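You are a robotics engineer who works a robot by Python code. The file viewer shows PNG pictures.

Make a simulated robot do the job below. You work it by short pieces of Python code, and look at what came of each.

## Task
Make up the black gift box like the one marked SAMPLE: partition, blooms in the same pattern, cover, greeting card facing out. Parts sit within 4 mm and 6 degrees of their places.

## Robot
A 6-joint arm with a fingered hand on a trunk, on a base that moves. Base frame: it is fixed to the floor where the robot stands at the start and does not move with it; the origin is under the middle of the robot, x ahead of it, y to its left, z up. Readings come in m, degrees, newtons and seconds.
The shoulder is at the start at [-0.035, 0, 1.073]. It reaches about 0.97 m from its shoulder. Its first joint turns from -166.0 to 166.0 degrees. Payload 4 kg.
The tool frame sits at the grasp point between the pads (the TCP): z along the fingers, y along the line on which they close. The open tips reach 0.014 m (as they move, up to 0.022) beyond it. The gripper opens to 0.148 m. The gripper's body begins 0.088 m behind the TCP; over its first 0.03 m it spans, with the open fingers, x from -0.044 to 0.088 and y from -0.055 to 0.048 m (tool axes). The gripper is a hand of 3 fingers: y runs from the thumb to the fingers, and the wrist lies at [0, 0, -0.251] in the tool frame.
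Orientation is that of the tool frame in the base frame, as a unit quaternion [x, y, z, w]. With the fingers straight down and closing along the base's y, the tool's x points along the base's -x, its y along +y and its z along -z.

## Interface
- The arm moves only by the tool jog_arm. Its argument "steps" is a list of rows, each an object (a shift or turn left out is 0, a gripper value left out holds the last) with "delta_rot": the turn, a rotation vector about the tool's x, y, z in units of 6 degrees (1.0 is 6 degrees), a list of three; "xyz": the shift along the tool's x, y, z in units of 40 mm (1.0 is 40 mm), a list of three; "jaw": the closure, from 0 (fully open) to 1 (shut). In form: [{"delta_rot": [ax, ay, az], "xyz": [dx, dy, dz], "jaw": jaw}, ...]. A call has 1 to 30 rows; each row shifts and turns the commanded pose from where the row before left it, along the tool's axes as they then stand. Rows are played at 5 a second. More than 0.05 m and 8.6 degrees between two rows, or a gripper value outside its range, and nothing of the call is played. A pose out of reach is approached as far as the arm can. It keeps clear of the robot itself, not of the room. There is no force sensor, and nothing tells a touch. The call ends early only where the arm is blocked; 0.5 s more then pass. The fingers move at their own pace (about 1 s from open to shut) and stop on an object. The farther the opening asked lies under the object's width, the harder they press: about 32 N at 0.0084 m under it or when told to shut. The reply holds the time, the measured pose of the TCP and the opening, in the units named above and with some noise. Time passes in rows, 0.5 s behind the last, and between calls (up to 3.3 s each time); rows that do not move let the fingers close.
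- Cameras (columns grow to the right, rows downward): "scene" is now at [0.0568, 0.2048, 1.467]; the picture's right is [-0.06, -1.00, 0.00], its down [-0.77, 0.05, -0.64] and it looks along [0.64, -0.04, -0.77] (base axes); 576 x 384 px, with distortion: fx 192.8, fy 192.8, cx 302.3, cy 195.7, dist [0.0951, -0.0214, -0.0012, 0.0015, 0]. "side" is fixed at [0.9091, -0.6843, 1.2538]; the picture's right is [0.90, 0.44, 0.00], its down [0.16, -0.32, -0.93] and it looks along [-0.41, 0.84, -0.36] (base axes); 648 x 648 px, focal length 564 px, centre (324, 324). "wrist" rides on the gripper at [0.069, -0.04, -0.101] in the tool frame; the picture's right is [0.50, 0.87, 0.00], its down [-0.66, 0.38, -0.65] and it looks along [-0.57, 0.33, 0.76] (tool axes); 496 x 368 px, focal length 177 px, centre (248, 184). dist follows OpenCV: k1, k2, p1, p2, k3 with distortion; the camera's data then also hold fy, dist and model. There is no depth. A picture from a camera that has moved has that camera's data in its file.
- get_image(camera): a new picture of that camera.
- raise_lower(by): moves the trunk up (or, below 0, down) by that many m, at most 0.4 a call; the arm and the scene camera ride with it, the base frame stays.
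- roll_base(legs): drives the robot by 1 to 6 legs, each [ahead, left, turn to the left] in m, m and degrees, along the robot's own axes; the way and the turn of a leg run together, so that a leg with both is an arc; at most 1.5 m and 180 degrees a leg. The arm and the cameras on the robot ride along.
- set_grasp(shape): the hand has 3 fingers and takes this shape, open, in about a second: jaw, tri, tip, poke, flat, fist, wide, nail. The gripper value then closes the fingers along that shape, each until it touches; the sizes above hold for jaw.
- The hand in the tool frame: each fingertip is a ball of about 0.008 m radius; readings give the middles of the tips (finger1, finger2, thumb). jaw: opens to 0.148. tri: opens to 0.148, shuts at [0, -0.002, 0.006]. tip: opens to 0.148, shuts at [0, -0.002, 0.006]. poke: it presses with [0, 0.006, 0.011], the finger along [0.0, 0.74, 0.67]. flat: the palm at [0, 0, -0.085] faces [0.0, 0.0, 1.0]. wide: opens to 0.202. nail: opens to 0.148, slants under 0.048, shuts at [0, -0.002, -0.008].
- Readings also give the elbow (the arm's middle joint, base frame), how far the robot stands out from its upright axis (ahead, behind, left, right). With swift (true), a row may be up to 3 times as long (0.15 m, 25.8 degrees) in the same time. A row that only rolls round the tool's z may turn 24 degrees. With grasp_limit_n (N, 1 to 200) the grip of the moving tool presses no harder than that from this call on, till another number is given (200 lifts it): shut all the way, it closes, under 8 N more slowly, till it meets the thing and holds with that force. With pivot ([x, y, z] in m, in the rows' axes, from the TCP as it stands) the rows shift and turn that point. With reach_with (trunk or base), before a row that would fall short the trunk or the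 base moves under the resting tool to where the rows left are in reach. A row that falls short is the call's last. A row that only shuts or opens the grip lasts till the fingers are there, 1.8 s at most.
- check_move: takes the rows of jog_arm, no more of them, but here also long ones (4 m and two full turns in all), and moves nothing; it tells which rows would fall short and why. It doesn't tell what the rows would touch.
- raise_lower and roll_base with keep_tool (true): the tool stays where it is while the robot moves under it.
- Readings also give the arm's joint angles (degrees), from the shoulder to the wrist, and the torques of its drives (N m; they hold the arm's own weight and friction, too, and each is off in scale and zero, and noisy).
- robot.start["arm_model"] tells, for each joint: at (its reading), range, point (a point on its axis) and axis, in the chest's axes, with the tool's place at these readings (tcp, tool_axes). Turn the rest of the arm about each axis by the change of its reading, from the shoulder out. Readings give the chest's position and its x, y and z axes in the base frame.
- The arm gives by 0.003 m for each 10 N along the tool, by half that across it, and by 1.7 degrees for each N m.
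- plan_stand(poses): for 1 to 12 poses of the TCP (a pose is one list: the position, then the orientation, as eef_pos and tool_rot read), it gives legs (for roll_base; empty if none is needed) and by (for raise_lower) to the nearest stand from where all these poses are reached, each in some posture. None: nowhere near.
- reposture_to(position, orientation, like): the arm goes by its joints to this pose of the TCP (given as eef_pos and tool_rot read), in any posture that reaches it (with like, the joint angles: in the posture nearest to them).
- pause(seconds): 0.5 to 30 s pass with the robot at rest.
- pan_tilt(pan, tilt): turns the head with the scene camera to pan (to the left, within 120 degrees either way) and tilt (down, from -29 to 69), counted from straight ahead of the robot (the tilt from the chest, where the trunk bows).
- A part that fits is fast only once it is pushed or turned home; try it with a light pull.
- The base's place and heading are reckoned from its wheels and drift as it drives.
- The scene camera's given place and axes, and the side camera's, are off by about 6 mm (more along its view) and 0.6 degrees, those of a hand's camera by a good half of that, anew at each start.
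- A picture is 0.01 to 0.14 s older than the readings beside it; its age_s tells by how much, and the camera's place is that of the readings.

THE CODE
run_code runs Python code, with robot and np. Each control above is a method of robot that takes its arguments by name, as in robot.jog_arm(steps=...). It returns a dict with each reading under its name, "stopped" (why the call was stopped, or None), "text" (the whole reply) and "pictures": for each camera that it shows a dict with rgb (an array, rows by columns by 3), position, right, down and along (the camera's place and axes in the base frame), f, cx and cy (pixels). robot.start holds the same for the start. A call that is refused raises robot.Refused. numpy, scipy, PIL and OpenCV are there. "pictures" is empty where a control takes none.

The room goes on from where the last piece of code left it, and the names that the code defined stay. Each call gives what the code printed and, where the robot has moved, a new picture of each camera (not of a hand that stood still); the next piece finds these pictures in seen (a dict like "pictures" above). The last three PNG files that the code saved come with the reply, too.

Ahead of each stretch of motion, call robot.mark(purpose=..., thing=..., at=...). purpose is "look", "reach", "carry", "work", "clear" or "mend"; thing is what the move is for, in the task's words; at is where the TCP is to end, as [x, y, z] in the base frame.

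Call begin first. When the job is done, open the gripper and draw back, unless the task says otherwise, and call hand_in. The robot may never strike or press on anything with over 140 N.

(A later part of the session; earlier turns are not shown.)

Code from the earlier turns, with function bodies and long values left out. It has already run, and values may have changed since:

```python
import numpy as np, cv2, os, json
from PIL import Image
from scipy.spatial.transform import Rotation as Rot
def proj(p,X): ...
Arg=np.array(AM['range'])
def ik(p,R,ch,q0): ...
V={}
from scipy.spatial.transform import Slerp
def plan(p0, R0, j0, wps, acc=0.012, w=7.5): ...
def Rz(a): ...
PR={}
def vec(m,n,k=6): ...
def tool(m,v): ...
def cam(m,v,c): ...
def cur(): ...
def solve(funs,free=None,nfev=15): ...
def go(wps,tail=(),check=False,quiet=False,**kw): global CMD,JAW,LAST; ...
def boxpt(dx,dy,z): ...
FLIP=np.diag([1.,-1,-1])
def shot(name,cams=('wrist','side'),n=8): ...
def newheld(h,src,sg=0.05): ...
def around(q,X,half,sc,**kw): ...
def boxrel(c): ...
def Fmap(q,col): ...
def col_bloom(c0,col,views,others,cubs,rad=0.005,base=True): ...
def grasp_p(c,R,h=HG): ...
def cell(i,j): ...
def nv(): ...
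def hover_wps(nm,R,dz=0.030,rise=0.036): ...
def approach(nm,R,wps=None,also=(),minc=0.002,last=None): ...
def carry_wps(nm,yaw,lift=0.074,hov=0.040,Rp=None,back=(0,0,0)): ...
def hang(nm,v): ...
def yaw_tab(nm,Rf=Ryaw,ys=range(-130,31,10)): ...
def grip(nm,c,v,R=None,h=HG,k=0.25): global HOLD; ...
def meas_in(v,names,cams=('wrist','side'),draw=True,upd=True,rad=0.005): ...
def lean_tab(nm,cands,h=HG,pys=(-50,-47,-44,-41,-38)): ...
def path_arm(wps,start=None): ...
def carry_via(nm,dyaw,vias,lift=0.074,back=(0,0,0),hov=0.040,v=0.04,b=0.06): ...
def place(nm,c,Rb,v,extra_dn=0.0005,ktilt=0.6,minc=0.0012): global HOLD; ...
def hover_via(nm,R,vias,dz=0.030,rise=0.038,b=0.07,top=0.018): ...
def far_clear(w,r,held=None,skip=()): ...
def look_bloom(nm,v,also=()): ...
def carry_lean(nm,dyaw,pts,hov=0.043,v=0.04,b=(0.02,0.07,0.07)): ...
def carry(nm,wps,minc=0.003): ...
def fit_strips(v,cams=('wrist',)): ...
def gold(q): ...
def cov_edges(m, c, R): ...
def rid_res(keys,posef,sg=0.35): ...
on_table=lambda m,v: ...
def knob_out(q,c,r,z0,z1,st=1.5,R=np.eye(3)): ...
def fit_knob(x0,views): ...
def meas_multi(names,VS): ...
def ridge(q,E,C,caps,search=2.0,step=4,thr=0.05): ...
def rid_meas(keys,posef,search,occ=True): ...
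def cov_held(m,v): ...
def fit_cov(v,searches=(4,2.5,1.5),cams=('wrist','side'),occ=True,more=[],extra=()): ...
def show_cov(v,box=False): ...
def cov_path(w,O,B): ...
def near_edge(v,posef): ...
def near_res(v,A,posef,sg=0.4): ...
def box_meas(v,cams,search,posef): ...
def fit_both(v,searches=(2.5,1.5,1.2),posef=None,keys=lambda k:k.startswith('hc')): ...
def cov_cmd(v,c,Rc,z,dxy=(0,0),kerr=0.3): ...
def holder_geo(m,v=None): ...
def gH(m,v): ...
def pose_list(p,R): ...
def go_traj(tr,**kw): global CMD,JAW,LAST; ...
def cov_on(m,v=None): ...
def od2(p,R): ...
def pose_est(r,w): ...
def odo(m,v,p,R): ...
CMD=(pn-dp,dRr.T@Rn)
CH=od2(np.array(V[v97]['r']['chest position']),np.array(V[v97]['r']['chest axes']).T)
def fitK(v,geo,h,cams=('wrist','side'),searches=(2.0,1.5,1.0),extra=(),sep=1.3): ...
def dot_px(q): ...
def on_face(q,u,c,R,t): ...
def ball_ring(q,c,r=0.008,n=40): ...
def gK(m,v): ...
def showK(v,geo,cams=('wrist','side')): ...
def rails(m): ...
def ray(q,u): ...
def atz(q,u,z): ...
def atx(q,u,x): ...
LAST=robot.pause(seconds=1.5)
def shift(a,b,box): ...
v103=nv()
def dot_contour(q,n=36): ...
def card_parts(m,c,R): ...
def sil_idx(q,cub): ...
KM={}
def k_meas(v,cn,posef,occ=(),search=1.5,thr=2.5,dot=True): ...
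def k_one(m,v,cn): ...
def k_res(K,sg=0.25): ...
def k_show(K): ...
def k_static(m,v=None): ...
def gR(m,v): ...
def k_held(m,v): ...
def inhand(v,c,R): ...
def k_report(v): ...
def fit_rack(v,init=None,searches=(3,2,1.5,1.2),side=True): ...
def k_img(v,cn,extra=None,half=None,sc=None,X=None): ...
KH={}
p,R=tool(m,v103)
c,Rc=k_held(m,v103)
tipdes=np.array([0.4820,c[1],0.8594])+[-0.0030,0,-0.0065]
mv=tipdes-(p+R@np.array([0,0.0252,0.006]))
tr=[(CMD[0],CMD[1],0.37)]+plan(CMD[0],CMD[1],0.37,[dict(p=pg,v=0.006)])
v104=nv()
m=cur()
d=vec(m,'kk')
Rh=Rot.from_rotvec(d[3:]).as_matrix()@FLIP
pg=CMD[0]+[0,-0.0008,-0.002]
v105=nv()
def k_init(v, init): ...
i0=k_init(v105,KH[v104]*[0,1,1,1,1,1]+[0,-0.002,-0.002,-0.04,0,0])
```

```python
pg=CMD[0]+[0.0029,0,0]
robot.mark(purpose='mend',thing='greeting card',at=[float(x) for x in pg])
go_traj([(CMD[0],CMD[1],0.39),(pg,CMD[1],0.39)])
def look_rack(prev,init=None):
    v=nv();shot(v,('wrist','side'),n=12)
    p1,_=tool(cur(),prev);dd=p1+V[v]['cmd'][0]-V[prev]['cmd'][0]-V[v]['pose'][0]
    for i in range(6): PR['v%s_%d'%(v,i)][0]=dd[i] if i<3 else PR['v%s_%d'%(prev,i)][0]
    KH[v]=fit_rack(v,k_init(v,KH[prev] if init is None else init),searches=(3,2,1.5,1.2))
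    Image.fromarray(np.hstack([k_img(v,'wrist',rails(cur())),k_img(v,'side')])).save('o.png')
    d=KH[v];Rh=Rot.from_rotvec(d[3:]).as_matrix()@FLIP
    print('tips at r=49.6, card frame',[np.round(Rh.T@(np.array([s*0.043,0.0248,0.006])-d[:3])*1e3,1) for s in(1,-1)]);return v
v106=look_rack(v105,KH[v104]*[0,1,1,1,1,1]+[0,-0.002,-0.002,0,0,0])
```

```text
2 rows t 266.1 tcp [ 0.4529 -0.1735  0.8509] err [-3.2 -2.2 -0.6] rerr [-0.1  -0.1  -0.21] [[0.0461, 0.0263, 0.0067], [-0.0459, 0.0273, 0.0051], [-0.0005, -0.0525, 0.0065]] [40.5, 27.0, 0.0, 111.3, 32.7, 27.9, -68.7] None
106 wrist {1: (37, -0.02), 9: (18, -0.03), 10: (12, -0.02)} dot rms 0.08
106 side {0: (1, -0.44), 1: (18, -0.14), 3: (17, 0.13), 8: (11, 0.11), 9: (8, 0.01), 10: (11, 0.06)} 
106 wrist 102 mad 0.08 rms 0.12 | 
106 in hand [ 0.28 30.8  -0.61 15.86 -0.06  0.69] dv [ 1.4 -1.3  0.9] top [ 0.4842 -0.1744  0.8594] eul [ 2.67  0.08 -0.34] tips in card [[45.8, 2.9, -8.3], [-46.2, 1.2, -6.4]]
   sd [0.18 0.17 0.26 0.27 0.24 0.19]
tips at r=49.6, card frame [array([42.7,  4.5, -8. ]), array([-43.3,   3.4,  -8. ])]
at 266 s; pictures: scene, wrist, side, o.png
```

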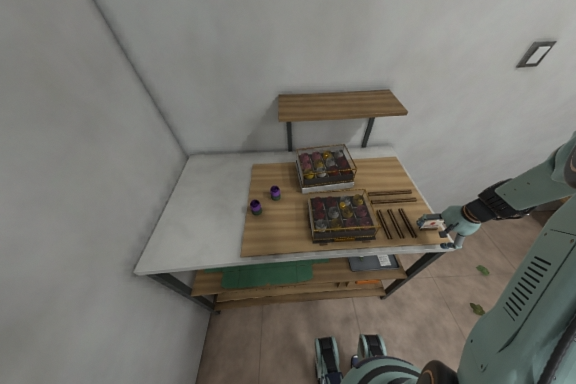

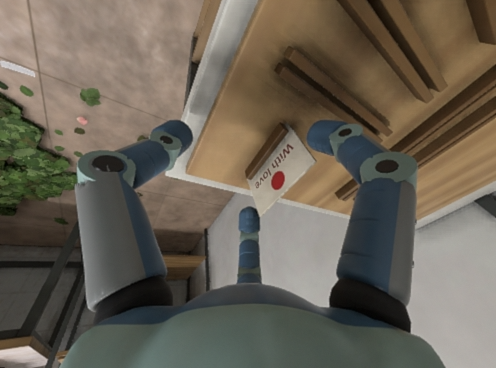

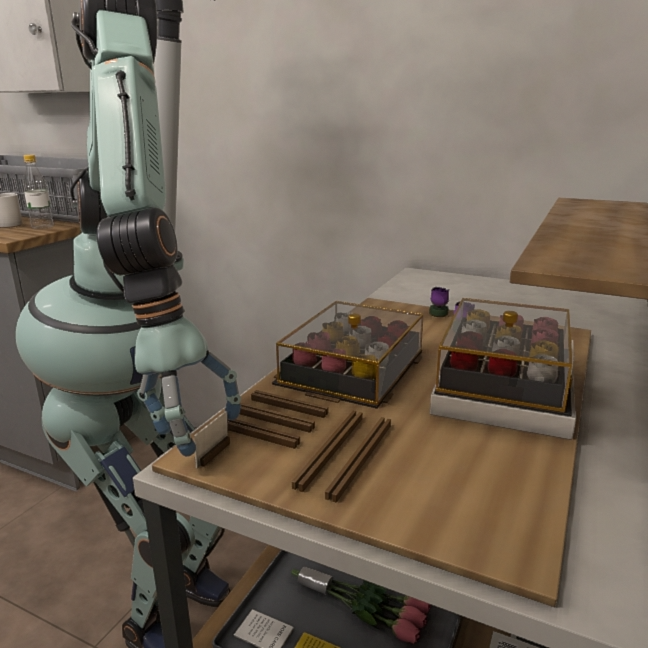

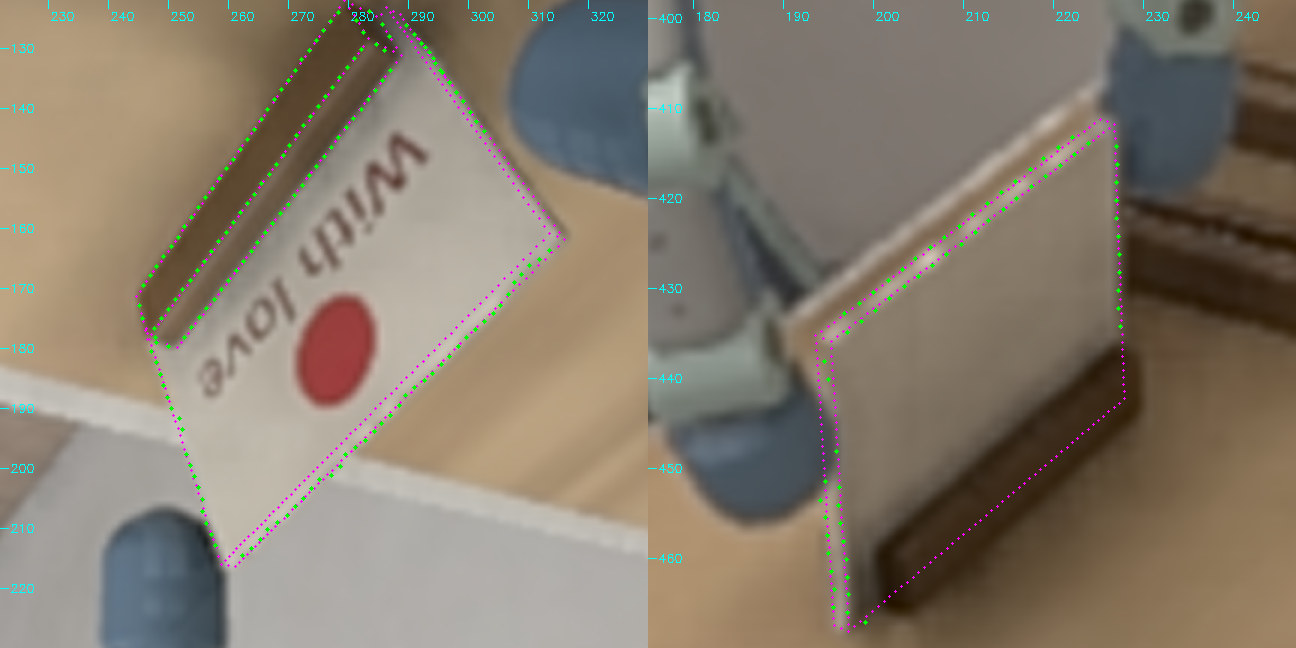

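```python
pg=CMD[0]+[0.0031,0.0003,0.0005];Rg=CMD[1]@Rot.from_euler('z',0.5,degrees=True).as_matrix()
robot.mark(purpose='reach',thing='greeting card',at=[float(x) for x in pg])
go_traj([(pg,Rg,0.39),(pg,Rg,0.39),(pg,Rg,0.425)])
v107=look_rack(v106,KH[v106]+[0,-0.003,0,0,0,-0.008])
```

```text
3 rows t 267.4 tcp [ 0.4561 -0.1738  0.8517] err [-3.  -2.7 -0.4] rerr [-0.18 -0.09 -0.25] [[0.0441, 0.0248, 0.0062], [-0.044, 0.0247, 0.006], [0.0004, -0.0501, 0.0062]] [40.2, 27.2, 0.0, 110.8, 32.2, 28.0, -67.4] None
107 wrist {1: (36, 0.07), 9: (16, 0.08), 10: (12, -0.0)} dot rms 0.09
107 side {0: (1, -0.81), 1: (17, -0.01), 3: (16, 0.2), 8: (7, 0.09), 9: (7, 0.26), 10: (11, -0.08)} 
107 wrist 102 mad 0.09 rms 0.19 | 
107 in hand [-0.13 26.62 -0.95 15.04  0.13  0.11] dv [ 1.8 -1.4  0.8] top [ 0.4837 -0.1754  0.8594] eul [ 1.92 -0.03 -0.31] tips in card [[44.2, -0.0, -7.5], [-43.9, -0.0, -7.1]]
   sd [0.19 0.17 0.27 0.26 0.25 0.19]
tips at r=49.6, card frame [array([43.1,  0. , -7.3]), array([-42.9,  -0.1,  -7.1])]
at 267 s; pictures: scene, wrist, side, o.png
```

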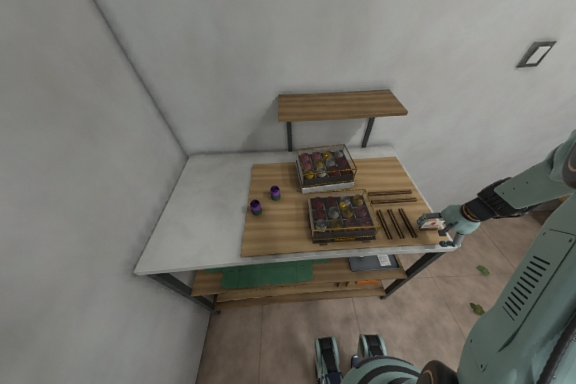

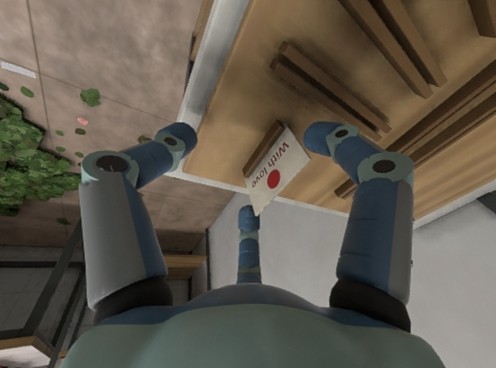

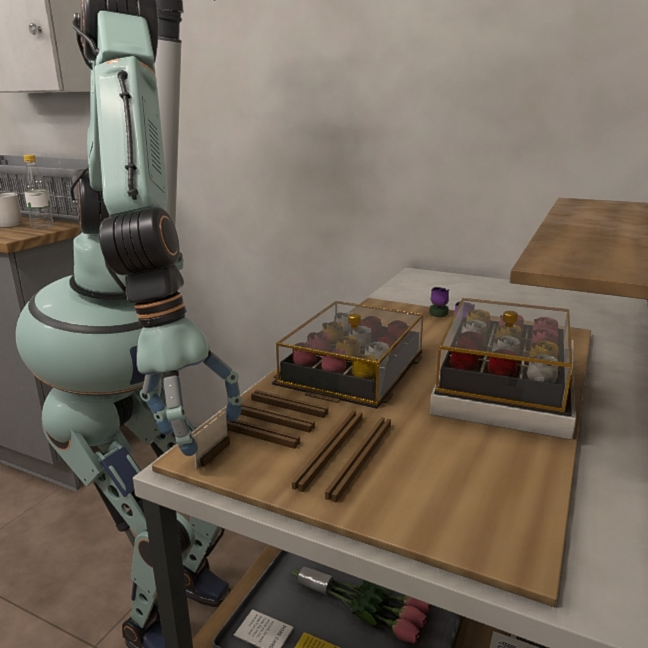

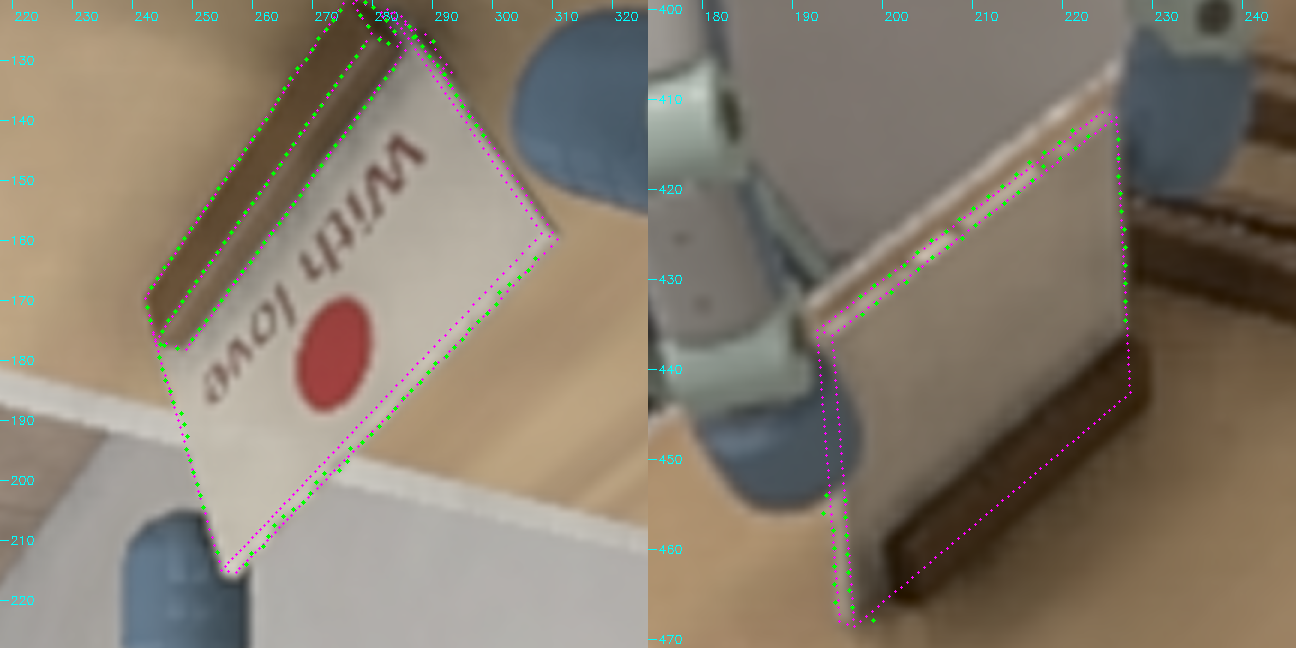

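```python
go_traj([(CMD[0],CMD[1],0.45)])
v108=look_rack(v107)
```

```text
1 rows t 268.1 tcp [ 0.4561 -0.1738  0.8517] err [-3.  -2.7 -0.4] rerr [-0.18 -0.09 -0.25] [[0.0422, 0.0242, 0.0062], [-0.042, 0.0238, 0.0056], [-0.0001, -0.0479, 0.0066]] [40.2, 27.2, 0.0, 110.8, 32.2, 28.0, -67.4] None
108 wrist {1: (35, 0.18), 9: (12, 0.1), 10: (9, -0.02)} dot rms 0.07
108 side {0: (1, -0.6), 1: (15, -0.06), 3: (16, 0.15), 8: (7, 0.12), 9: (7, 0.16), 10: (7, -0.13)} 
108 wrist 102 mad 0.08 rms 0.14 | 
108 in hand [-0.24 26.58 -1.08 14.97 -0.04  0.09] dv [ 1.9 -1.5  0.6] top [ 0.4837 -0.1756  0.8594] eul [ 1.85  0.16 -0.35] tips in card [[42.4, 0.5, -7.6], [-41.8, 0.9, -7.2]]
   sd [0.2  0.18 0.28 0.26 0.24 0.19]
tips at r=49.6, card frame [array([43.2, -0. , -7.3]), array([-42.8,  -0.2,  -7.3])]
at 268 s; pictures: scene, wrist, side, o.png
```

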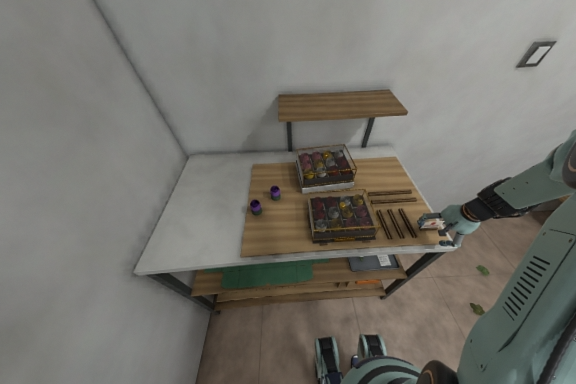

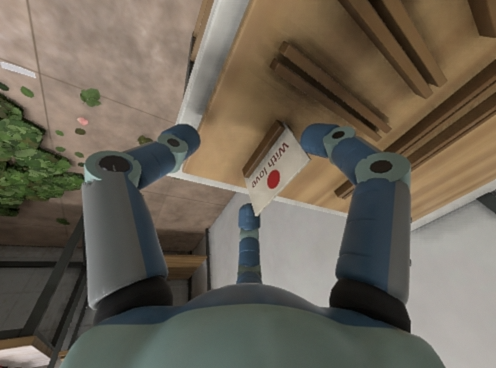

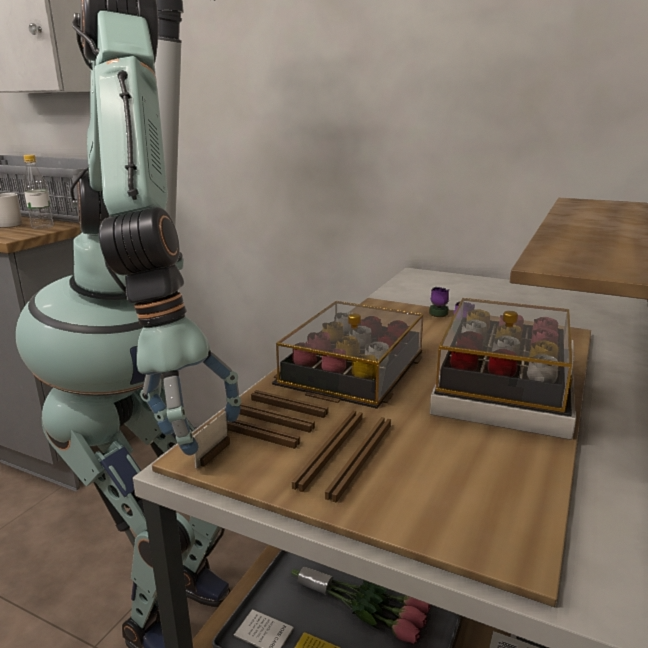

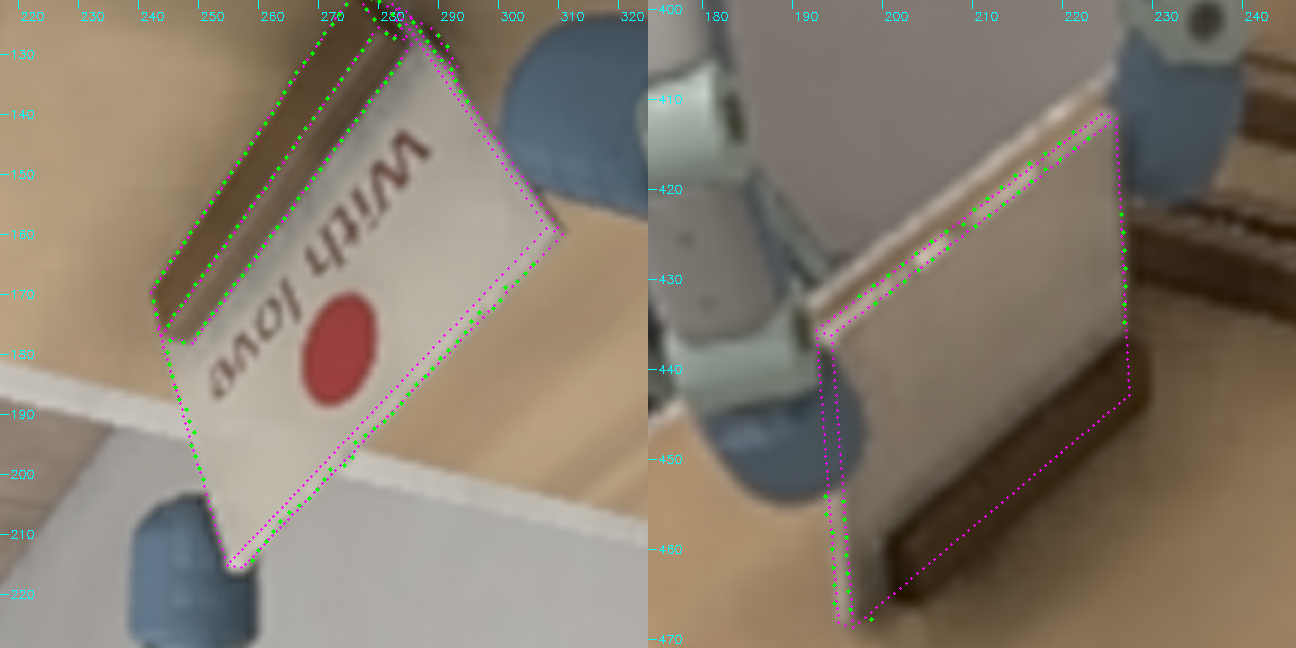

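```python
go_traj([(CMD[0],CMD[1],0.475)])
v109=look_rack(v108)
```

```text
1 rows t 268.8 tcp [ 0.4561 -0.1738  0.8517] err [-3.  -2.7 -0.4] rerr [-0.18 -0.09 -0.25] [[0.0405, 0.0231, 0.0063], [-0.0414, 0.0233, 0.006], [-0.0002, -0.0463, 0.006]] [40.2, 27.2, 0.0, 110.8, 32.2, 28.0, -67.4] None
109 wrist {1: (32, 0.14), 9: (12, 0.04), 10: (8, -0.05)} dot rms 0.09
109 side {0: (1, -0.66), 1: (16, -0.05), 3: (15, 0.04), 8: (8, 0.03), 9: (7, 0.16), 10: (6, -0.01)} 
109 wrist 100 mad 0.07 rms 0.15 | 
109 in hand [-0.05 25.06 -1.5  13.25  0.01  0.09] dv [ 1.9 -1.6  0.6] top [ 0.4821 -0.1755  0.8595] eul [ 0.12  0.09 -0.29] tips in card [[40.6, 0.2, -8.1], [-41.3, -0.1, -7.7]]
   sd [0.22 0.19 0.3  0.26 0.26 0.19]
tips at r=49.6, card frame [array([43.1, -1.4, -7.4]), array([-42.9,  -1.5,  -7.4])]
at 269 s; pictures: scene, wrist, side, o.png
```

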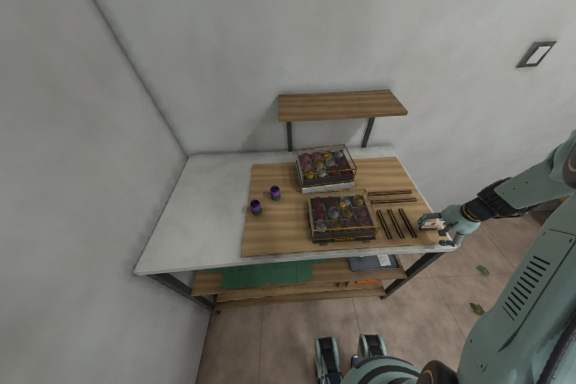

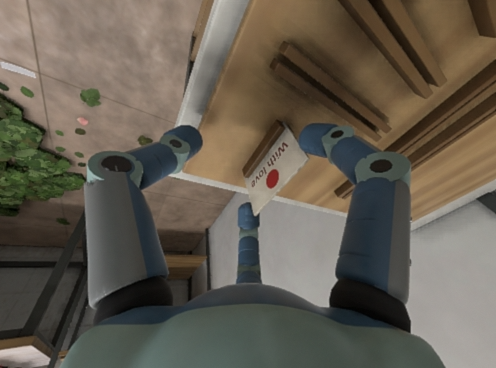

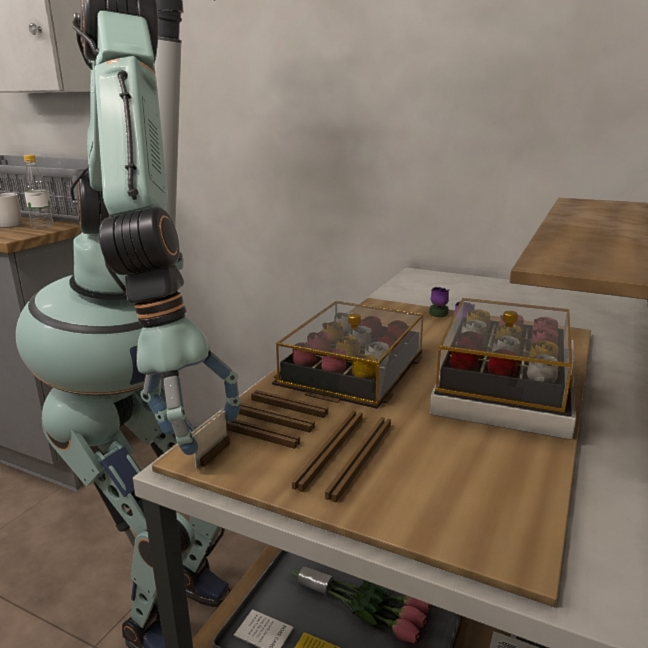

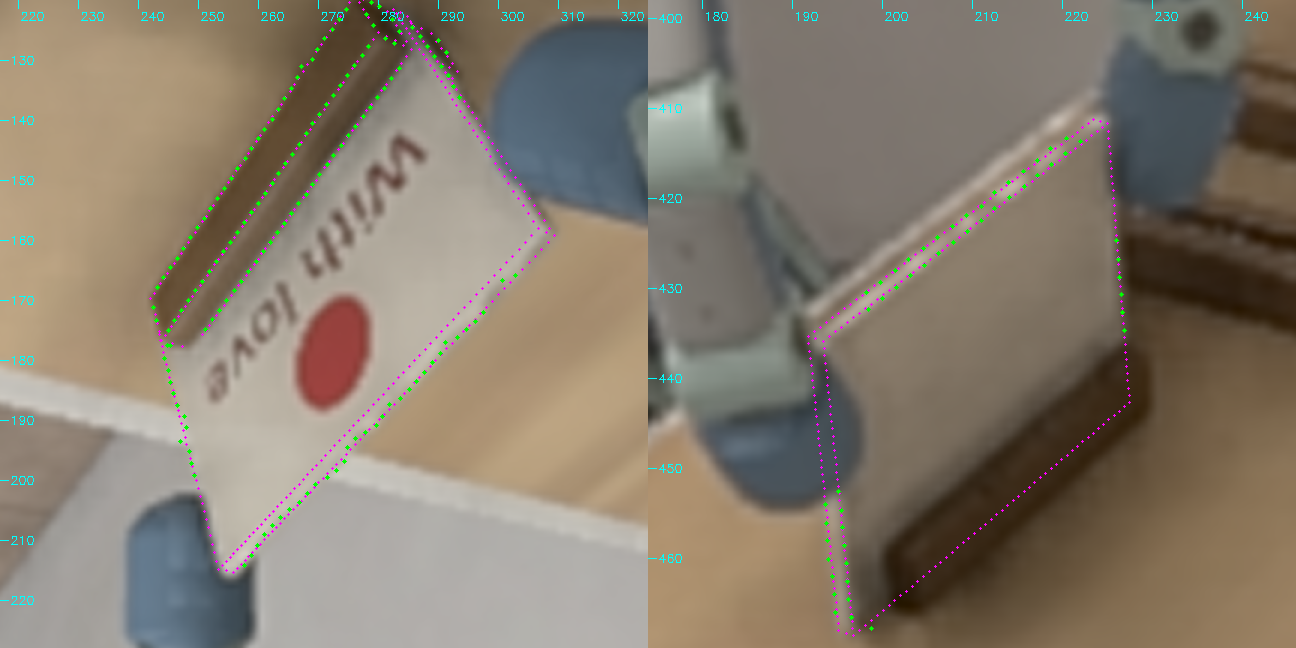

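```python
go_traj([(CMD[0],CMD[1],0.50)])
v110=look_rack(v109)
for a,b in[(v107,v108),(v108,v109),(v109,v110)]:
    A,B=V[a]['wrist'],V[b]['wrist'];print(a,b,'f1',shift(A,B,(320,125,347,148)),'f2',shift(A,B,(235,224,262,247)),'thumb',shift(A,B,(165,133,190,158)))
```

```text
1 rows t 269.6 tcp [ 0.4561 -0.1738  0.8516] err [-3.  -2.7 -0.4] rerr [-0.18 -0.09 -0.25] [[0.0405, 0.0231, 0.0063], [-0.0414, 0.0233, 0.006], [0.0, -0.0443, 0.0067]] [40.2, 27.2, 0.0, 110.8, 32.2, 28.0, -67.4] None
110 wrist {1: (32, 0.12), 9: (12, 0.0), 10: (8, 0.07)} dot rms 0.09
110 side {0: (1, -0.48), 1: (16, 0.01), 3: (14, 0.02), 8: (8, 0.13), 9: (7, 0.32), 10: (6, 0.05)} 
110 wrist 96 mad 0.08 rms 0.15 | 
110 in hand [-0.13 24.79 -1.72 13.1  -0.19 -0.09] dv [ 1.9 -1.6  0.7] top [ 0.4818 -0.1756  0.8596] eul [-0.03  0.29 -0.19] tips in card [[40.7, -0.2, -8.0], [-41.2, -0.2, -8.0]]
   sd [0.22 0.19 0.3  0.26 0.26 0.2 ]
tips at r=49.6, card frame [array([43.2, -1.8, -7.4]), array([-42.8,  -1.7,  -7.7])]
107 108 f1 [-3.07  1.26] f2 [ 0.18 -0.99] thumb [2.27 0.62]
108 109 f1 [-1.09 -0.57] f2 [-0.53 -0.62] thumb [1.83 0.42]
109 110 f1 [0. 0.] f2 [-0.02  0.14] thumb [1.43 0.44]
at 270 s; pictures: scene, wrist, side, o.png
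```

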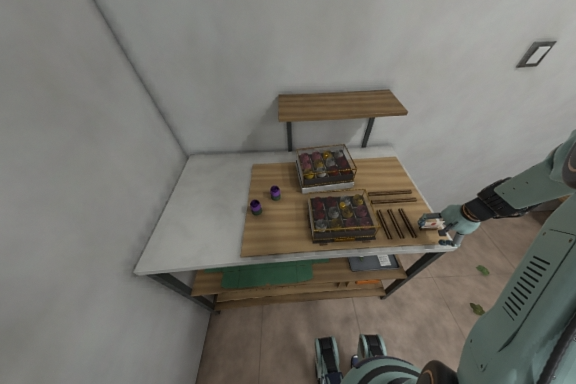

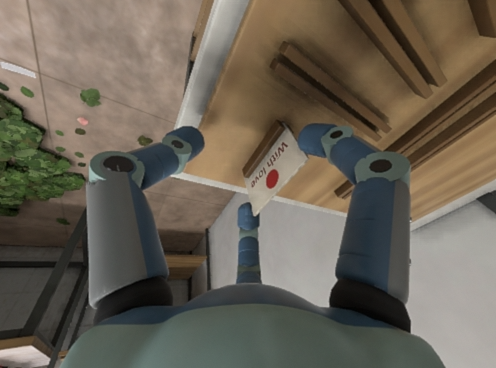

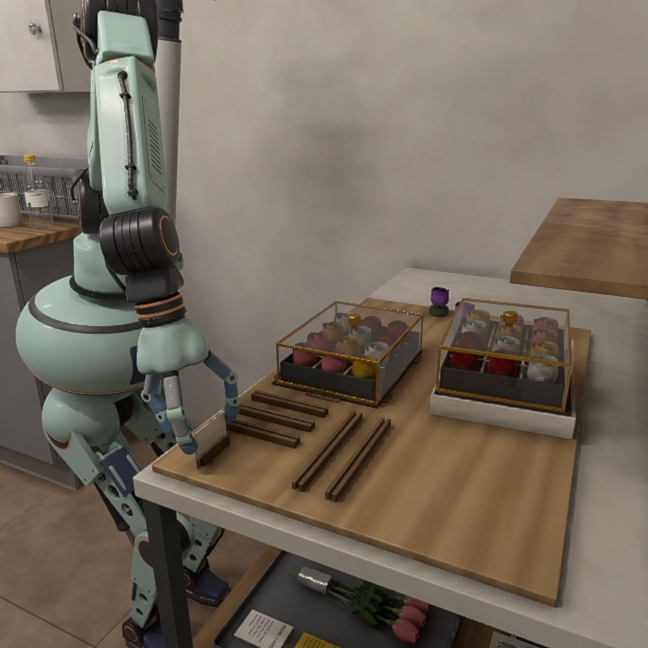

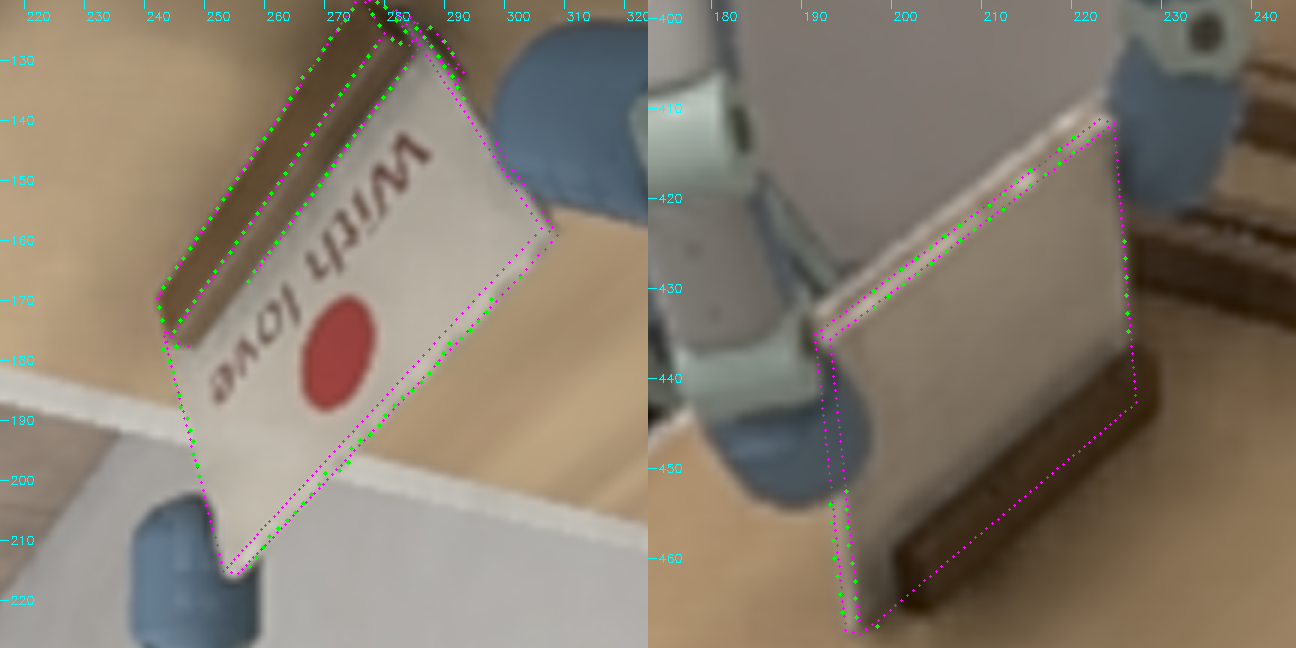

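```python
p0=CMD[0].copy();pl=p0+[-0.0046,0,0.024]
robot.mark(purpose='carry',thing='greeting card',at=[float(x) for x in pl])
go([dict(p=p0+[-0.0039,0,0.009],v=0.004,b=0.003),dict(p=pl,v=0.008)])
v111=look_rack(v110,KH[v110]+[0,-0.0005,0,-0.07,0,0])
```

```text
5 rows t 271.1 tcp [ 0.4506 -0.1743  0.8756] err [-4.  -3.2 -0.5] rerr [-0.29 -0.09 -0.28] jaw 0.5 w 0.075 [[0.0404, 0.0234, 0.0066], [-0.0404, 0.0227, 0.0056], [0.0, -0.0443, 0.0067]] q [41.0, 24.1, 0.0, 111.2, 30.0, 30.5, -65.5] tq [2.5, -16.03, -0.12, -5.34, 0.01, -0.05, 0.07]
111 wrist {1: (31, 0.12), 2: (32, 0.27), 9: (12, 0.05), 10: (8, -0.11)} dot rms 0.11
111 side {0: (18, -0.1), 1: (16, 0.05), 3: (15, 0.35), 8: (7, 0.1), 9: (8, 0.21), 10: (10, -0.24)} 
111 wrist 121 mad 0.30 rms 0.49 | 
111 in hand [-0.3  24.87 -0.85 12.07 -0.09 -0.21] dv [ 2.2 -1.   0.2] top [ 0.4768 -0.1757  0.8823] eul [-1.12  0.37  0.01] tips in card [[40.7, -0.3, -7.5], [-40.1, 0.9, -6.8]]
   sd [0.2  0.17 0.28 0.18 0.22 0.16]
tips at r=49.6, card frame [array([43.3, -1.5, -6.6]), array([-42.7,  -1.2,  -6.8])]
at 271 s; pictures: scene, wrist, side, o.png
```

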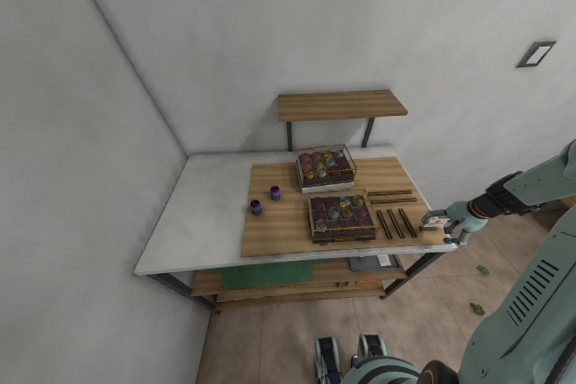

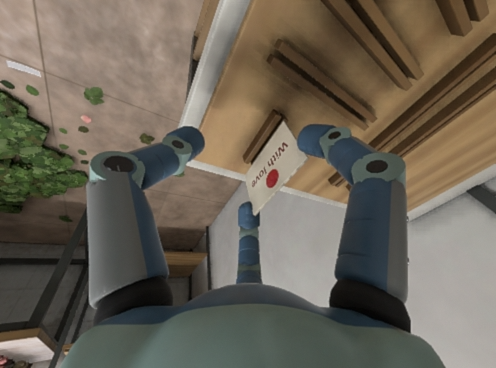

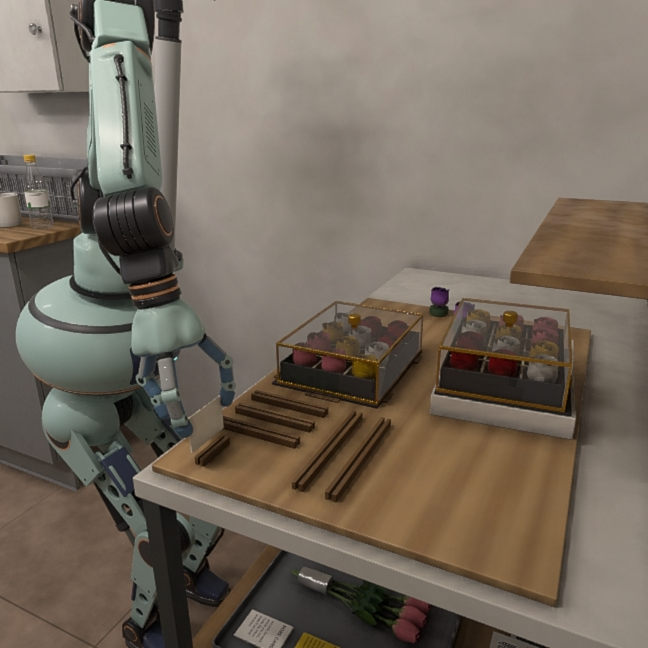

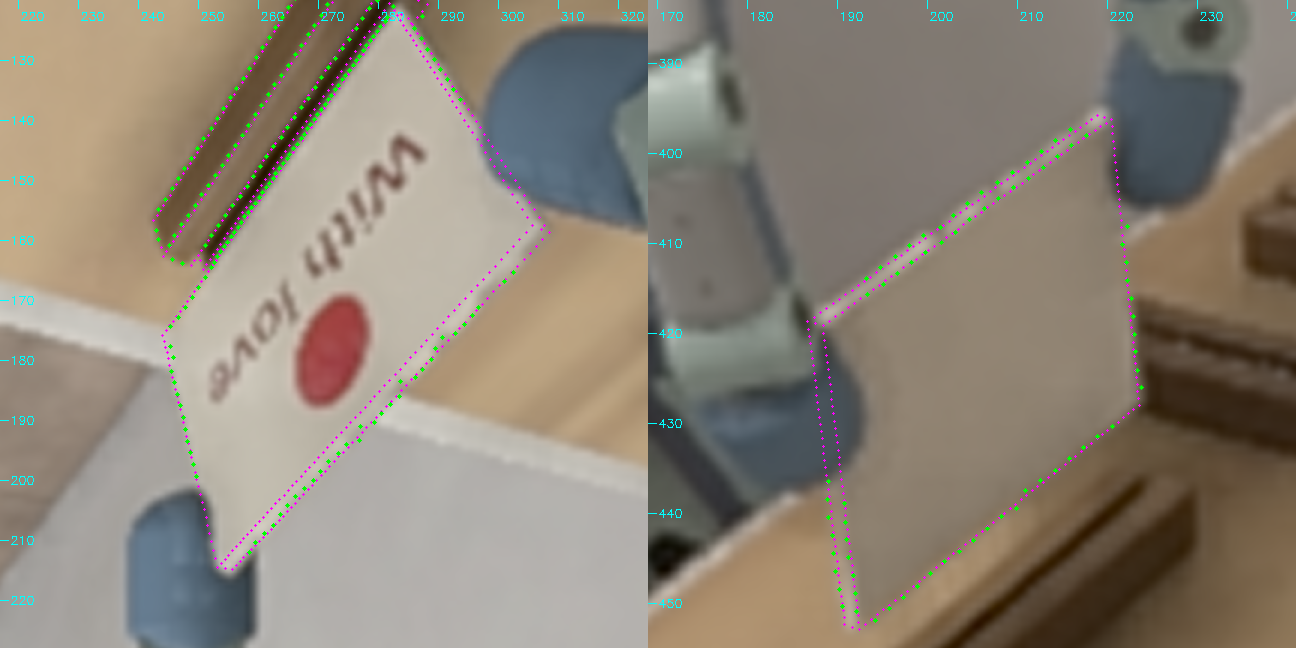

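```python
print(CH,{k:round(cur()[k],5) for k in cur() if k.startswith(('H_','q','cw','cl','cz','ct'))})
m=cur();d=KH[v111];Rin=Rot.from_rotvec(d[3:]).as_matrix()@FLIP
def hand_for(bot_box,lean_deg,d=None):
    # hand pose (true frame) that puts the middle of the card's bottom edge at bot_box, with the card's top leaning out by lean_deg
    m=cur();d=vec(m,'kk') if d is None else d;Rin=Rot.from_rotvec(d[3:]).as_matrix()@FLIP
    Rc=Rz(m['ba']+np.pi/2)@Rot.from_euler('x',-lean_deg,degrees=True).as_matrix();c=boxpt(*bot_box)+Rc[:,2]*m['kh'];R=Rc@Rin.T
    return c-R@d[:3],R
q0=np.array(LAST['joint angles'],float)
for dz in(0,-0.04):
  for ln in(2,3,4,5,6):
    for z in(0.838,0.820):
        p,R=hand_for((m['H_hx'],0,z),ln);q=q0.copy();ch=(CH[0]+[0,0,dz],CH[1])
        for t in np.linspace(0.1,1,10):
            r_=ik(CMD[0]+(p-CMD[0])*t,Slerp([0,1],Rot.from_matrix([CMD[1],R]))(t).as_matrix(),ch,q);q=r_[0] if isinstance(r_,tuple) else r_
        print(dz,ln,z,np.round(p,4),'hand lean %.1f'%np.degrees(np.arccos(-R[2,2])),np.round(q,1))
```

```text
(array([0.0099, 0.1316, 1.0779]), array([[ 0.9857,  0.0106,  0.1683],
       [-0.0104,  1.    , -0.002 ],
       [-0.1684,  0.0002,  0.9857]])) {'cl': np.float64(0.2316), 'cw': np.float64(0.17603), 'czb': np.float64(0.00152), 'czt': np.float64(0.07019), 'H_hx': np.float64(-0.0959), 'H_hy': np.float64(-0.00019), 'H_hz': np.float64(0.83072), 'H_hw': np.float64(0.00675), 'H_hl': np.float64(0.07617), 'H_hsw': np.float64(0.00352), 'H_hsl': np.float64(0.07098), 'qx': np.float64(0.00032), 'qy': np.float64(0.00054), 'qa': np.float64(0.00138)}
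0 2 0.838 [0.4241 0.1534 0.8804] hand lean 14.1 [ -4.6   7.    0.  138.3  -8.3  11.1  11.8]
0 2 0.82 [0.4241 0.1534 0.8624] hand lean 14.1 [ -4.6  10.    0.  138.7 -11.7   7.8  15.2]
0 3 0.838 [0.4233 0.1534 0.8799] hand lean 15.1 [ -4.7   6.8   0.  139.2 -10.3   9.4  13.7]
0 3 0.82 [0.4233 0.1534 0.8619] hand lean 15.1 [ -4.6   9.8   0.  139.6 -15.8   6.1  19.3]
0 4 0.838 [0.4226 0.1534 0.8794] hand lean 16.1 [ -4.7   6.6   0.  140.1 -13.1   7.8  16.6]
0 4 0.82 [0.4226 0.1534 0.8614] hand lean 16.1 [ -4.7   9.6   0.  140.5 -22.9   4.5  26.4]
0 5 0.838 [0.4219 0.1534 0.879 ] hand lean 17.1 [ -4.8   6.4   0.  141.  -17.5   6.1  21. ]
0 5 0.82 [0.4219 0.1534 0.861 ] hand lean 17.1 [ -4.7   9.5   0.  141.4 -37.8   3.   41.4]
0 6 0.838 [0.4212 0.1534 0.8785] hand lean 18.1 [ -4.8   6.2   0.  141.9 -25.1   4.5  28.7]
0 6 0.82 [0.4212 0.1534 0.8605] hand lean 18.1 [  -4.8    9.4    0.   142.3  106.6   -2.  -103. ]
-0.04 2 0.838 [0.4241 0.1534 0.8804] hand lean 14.1 [ -4.7   0.9   0.  136.8  -5.1  18.7   8.5]
-0.04 2 0.82 [0.4241 0.1534 0.8624] hand lean 14.1 [ -4.7   3.6   0.  137.6  -6.1  15.2   9.6]
-0.04 3 0.838 [0.4233 0.1534 0.8799] hand lean 15.1 [ -4.8   0.5   0.  137.7  -5.8  17.1   9.3]
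-0.04 3 0.82 [0.4233 0.1534 0.8619] hand lean 15.1 [ -4.7   3.3   0.  138.5  -7.2  13.6  10.7]
-0.04 4 0.838 [0.4226 0.1534 0.8794] hand lean 16.1 [ -4.8   0.2   0.  138.7  -6.7  15.5  10.2]
-0.04 4 0.82 [0.4226 0.1534 0.8614] hand lean 16.1 [ -4.8   3.    0.  139.4  -8.6  12.   12.1]
-0.04 5 0.838 [0.4219 0.1534 0.879 ] hand lean 17.1 [ -4.9  -0.1   0.  139.6  -7.9  13.9  11.4]
-0.04 5 0.82 [0.4219 0.1534 0.861 ] hand lean 17.1 [ -4.8   2.7   0.  140.3 -10.4  10.4  14. ]
-0.04 6 0.838 [0.4212 0.1534 0.8785] hand lean 18.1 [ -5.   -0.4   0.  140.5  -9.3  12.3  12.9]
-0.04 6 0.82 [0.4212 0.1534 0.8605] hand lean 18.1 [ -4.9   2.5   0.  141.2 -13.    8.8  16.6]
at 271 s; pictures: none, as the robot has not moved
```

```python
m=cur();print(Arg[3])
ph,Rh_=hand_for((m['H_hx']-0.004,0,m['H_hz']+0.012),4.0);ph=ph+[0.0005,0.002,0]
w=[dict(p=[0.435,-0.135,0.892],v=0.03,b=0.03),dict(p=[0.405,-0.055,0.893],v=0.035,b=0.04),dict(p=[ph[0]-0.010,ph[1]-0.03,ph[2]+0.003],R=Rh_,v=0.035,b=0.02),dict(p=ph,R=Rh_,v=0.015)]
sl=Slerp([0,1],Rot.from_matrix([CMD[1],Rh_]));w[0]['R']=sl(0.15).as_matrix();w[1]['R']=sl(0.45).as_matrix()
tr=go(w,check=True)
for p,R,j in tr:
    c=p+R@KH[v111][:3];Rc=R@Rin;f1=p+R@[0.0405,0.0233,0.006];print(np.round(p,4),'card bottom',np.round(c-Rc[:,2]*m['kh'],4),'f1 in box',np.round(boxrel(f1)*1e3,1))
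```

```text
[  2. 147.]
14 every row is in reach
fingertips at the last pose, as now bent (base frame): [[0.445, 0.194, 0.883], [0.445, 0.114, 0.884], [0.38, 0.154, 0.865]]
[ 0.4521 -0.1665  0.8781] card bottom [ 0.477  -0.1668  0.8353] f1 in box [ -70.7 -279.2  877.6]
[ 0.4447 -0.1527  0.8839] card bottom [ 0.4697 -0.153   0.8412] f1 in box [ -78.  -265.4  883.5]
[ 0.4334 -0.1288  0.8904] card bottom [ 0.4586 -0.1292  0.8478] f1 in box [ -89.3 -241.5  890.1]
[ 0.4211 -0.0979  0.8925] card bottom [ 0.4466 -0.0982  0.85  ] f1 in box [-101.4 -210.5  892.3]
[ 0.411  -0.0657  0.8926] card bottom [ 0.4368 -0.066   0.8504] f1 in box [-111.4 -178.2  892.6]
[ 0.4062 -0.0323  0.8922] card bottom [ 0.4322 -0.0326  0.8501] f1 in box [-116.  -144.8  892.3]
[0.4063 0.0014 0.8912] card bottom [0.4325 0.0011 0.8492] f1 in box [-115.8 -111.1  891.5]
[0.4071 0.0351 0.8901] card bottom [0.4335 0.0348 0.8483] f1 in box [-114.9  -77.4  890.5]
[0.4078 0.0688 0.889 ] card bottom [0.4345 0.0685 0.8473] f1 in box [-114.   -43.7  889.5]
[0.4085 0.1008 0.888 ] card bottom [0.4355 0.1005 0.8464] f1 in box [-113.1  -11.7  888.6]
[0.4102 0.1226 0.887 ] card bottom [0.4372 0.1223 0.8456] f1 in box [-111.4   10.1  887.8]
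[0.4132 0.1368 0.886 ] card bottom [0.4403 0.1366 0.8445] f1 in box [-108.3   24.3  886.7]
[0.4174 0.1501 0.8847] card bottom [0.4445 0.1498 0.8432] f1 in box [-104.1   37.6  885.5]
[0.4191 0.1554 0.8842] card bottom [0.4462 0.1551 0.8427] f1 in box [-102.3   42.8  884.9]
at 271 s; pictures: scene, wrist, side
```

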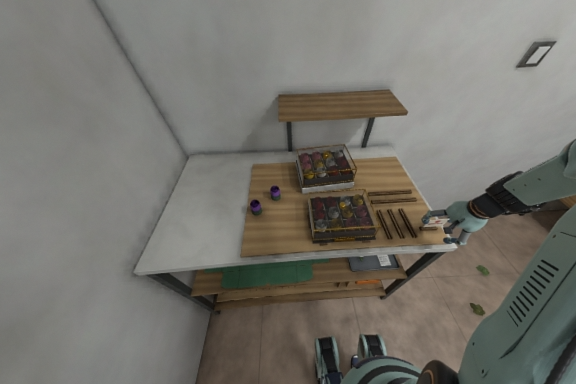

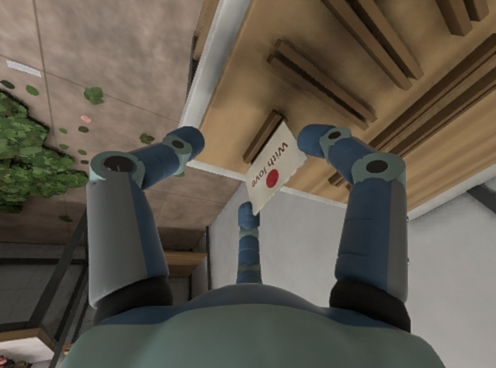

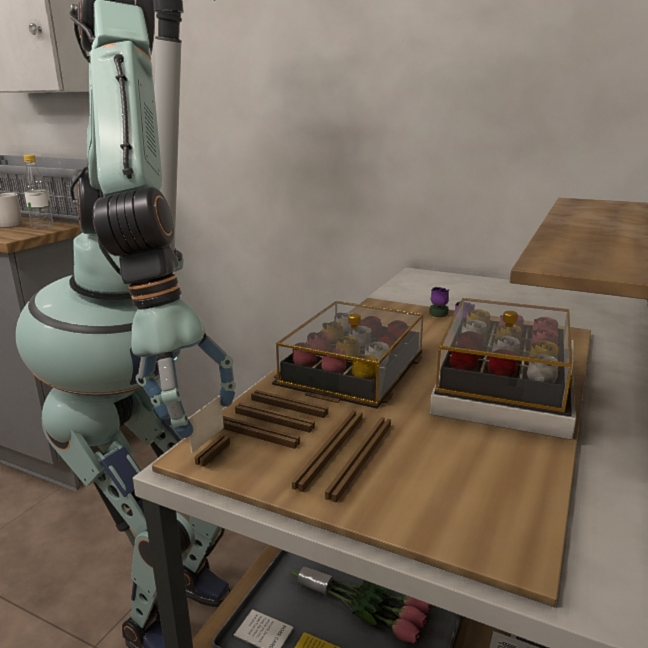

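```python
robot.mark(purpose='carry',thing='greeting card',at=[float(x) for x in ph])
go(w)
v112=nv();shot(v112,('wrist','side','scene'),n=16)
m=cur();Ch,Eh=holder_geo(m);Ec=cov_edges(m,*cov_on(m));cub,Ek=card_parts(m,*k_held(m,v112))
X=boxpt(m['H_hx'],0,0.84)
a=around(cam(m,v112,'wrist'),X,60,8,E=Eh+Ec+Ek,C=Ch+[cub]);b=around(cam(m,v112,'wrist'),X,60,8)
Image.fromarray(np.hstack([a,b])).save('o.png')
a=around(cam(m,v112,'side'),X+[0,0,0.02],40,11,E=Eh+Ec+Ek);b=around(cam(m,v112,'side'),X+[0,0,0.02],40,11)
Image.fromarray(np.hstack([a,b])).save('o2.png');print(dot_px(cam(m,v111,'wrist')),dot_px(cam(m,v112,'wrist')))
```

```text
14 rows t 274.4 tcp [0.4183 0.154  0.8842] err [-0.8 -1.4  0.1] rerr [-0.19  0.03 -0.3 ] jaw 0.5 w 0.0748 [[0.0396, 0.0228, 0.0063], [-0.0404, 0.0227, 0.0056], [0.0, -0.0443, 0.0067]] q [-5.3, 5.4, 0.0, 140.7, -15.6, 8.5, 19.8] tq [0.57, -11.44, -0.46, -3.53, 0.06, -0.36, 0.02]
(array([272.3619, 178.3468]), np.float64(155.3740272373541)) (array([271.8801, 179.6675]), np.float64(156.255765614174))
at 274 s; pictures: scene, wrist, side, o.png, o2.png
```

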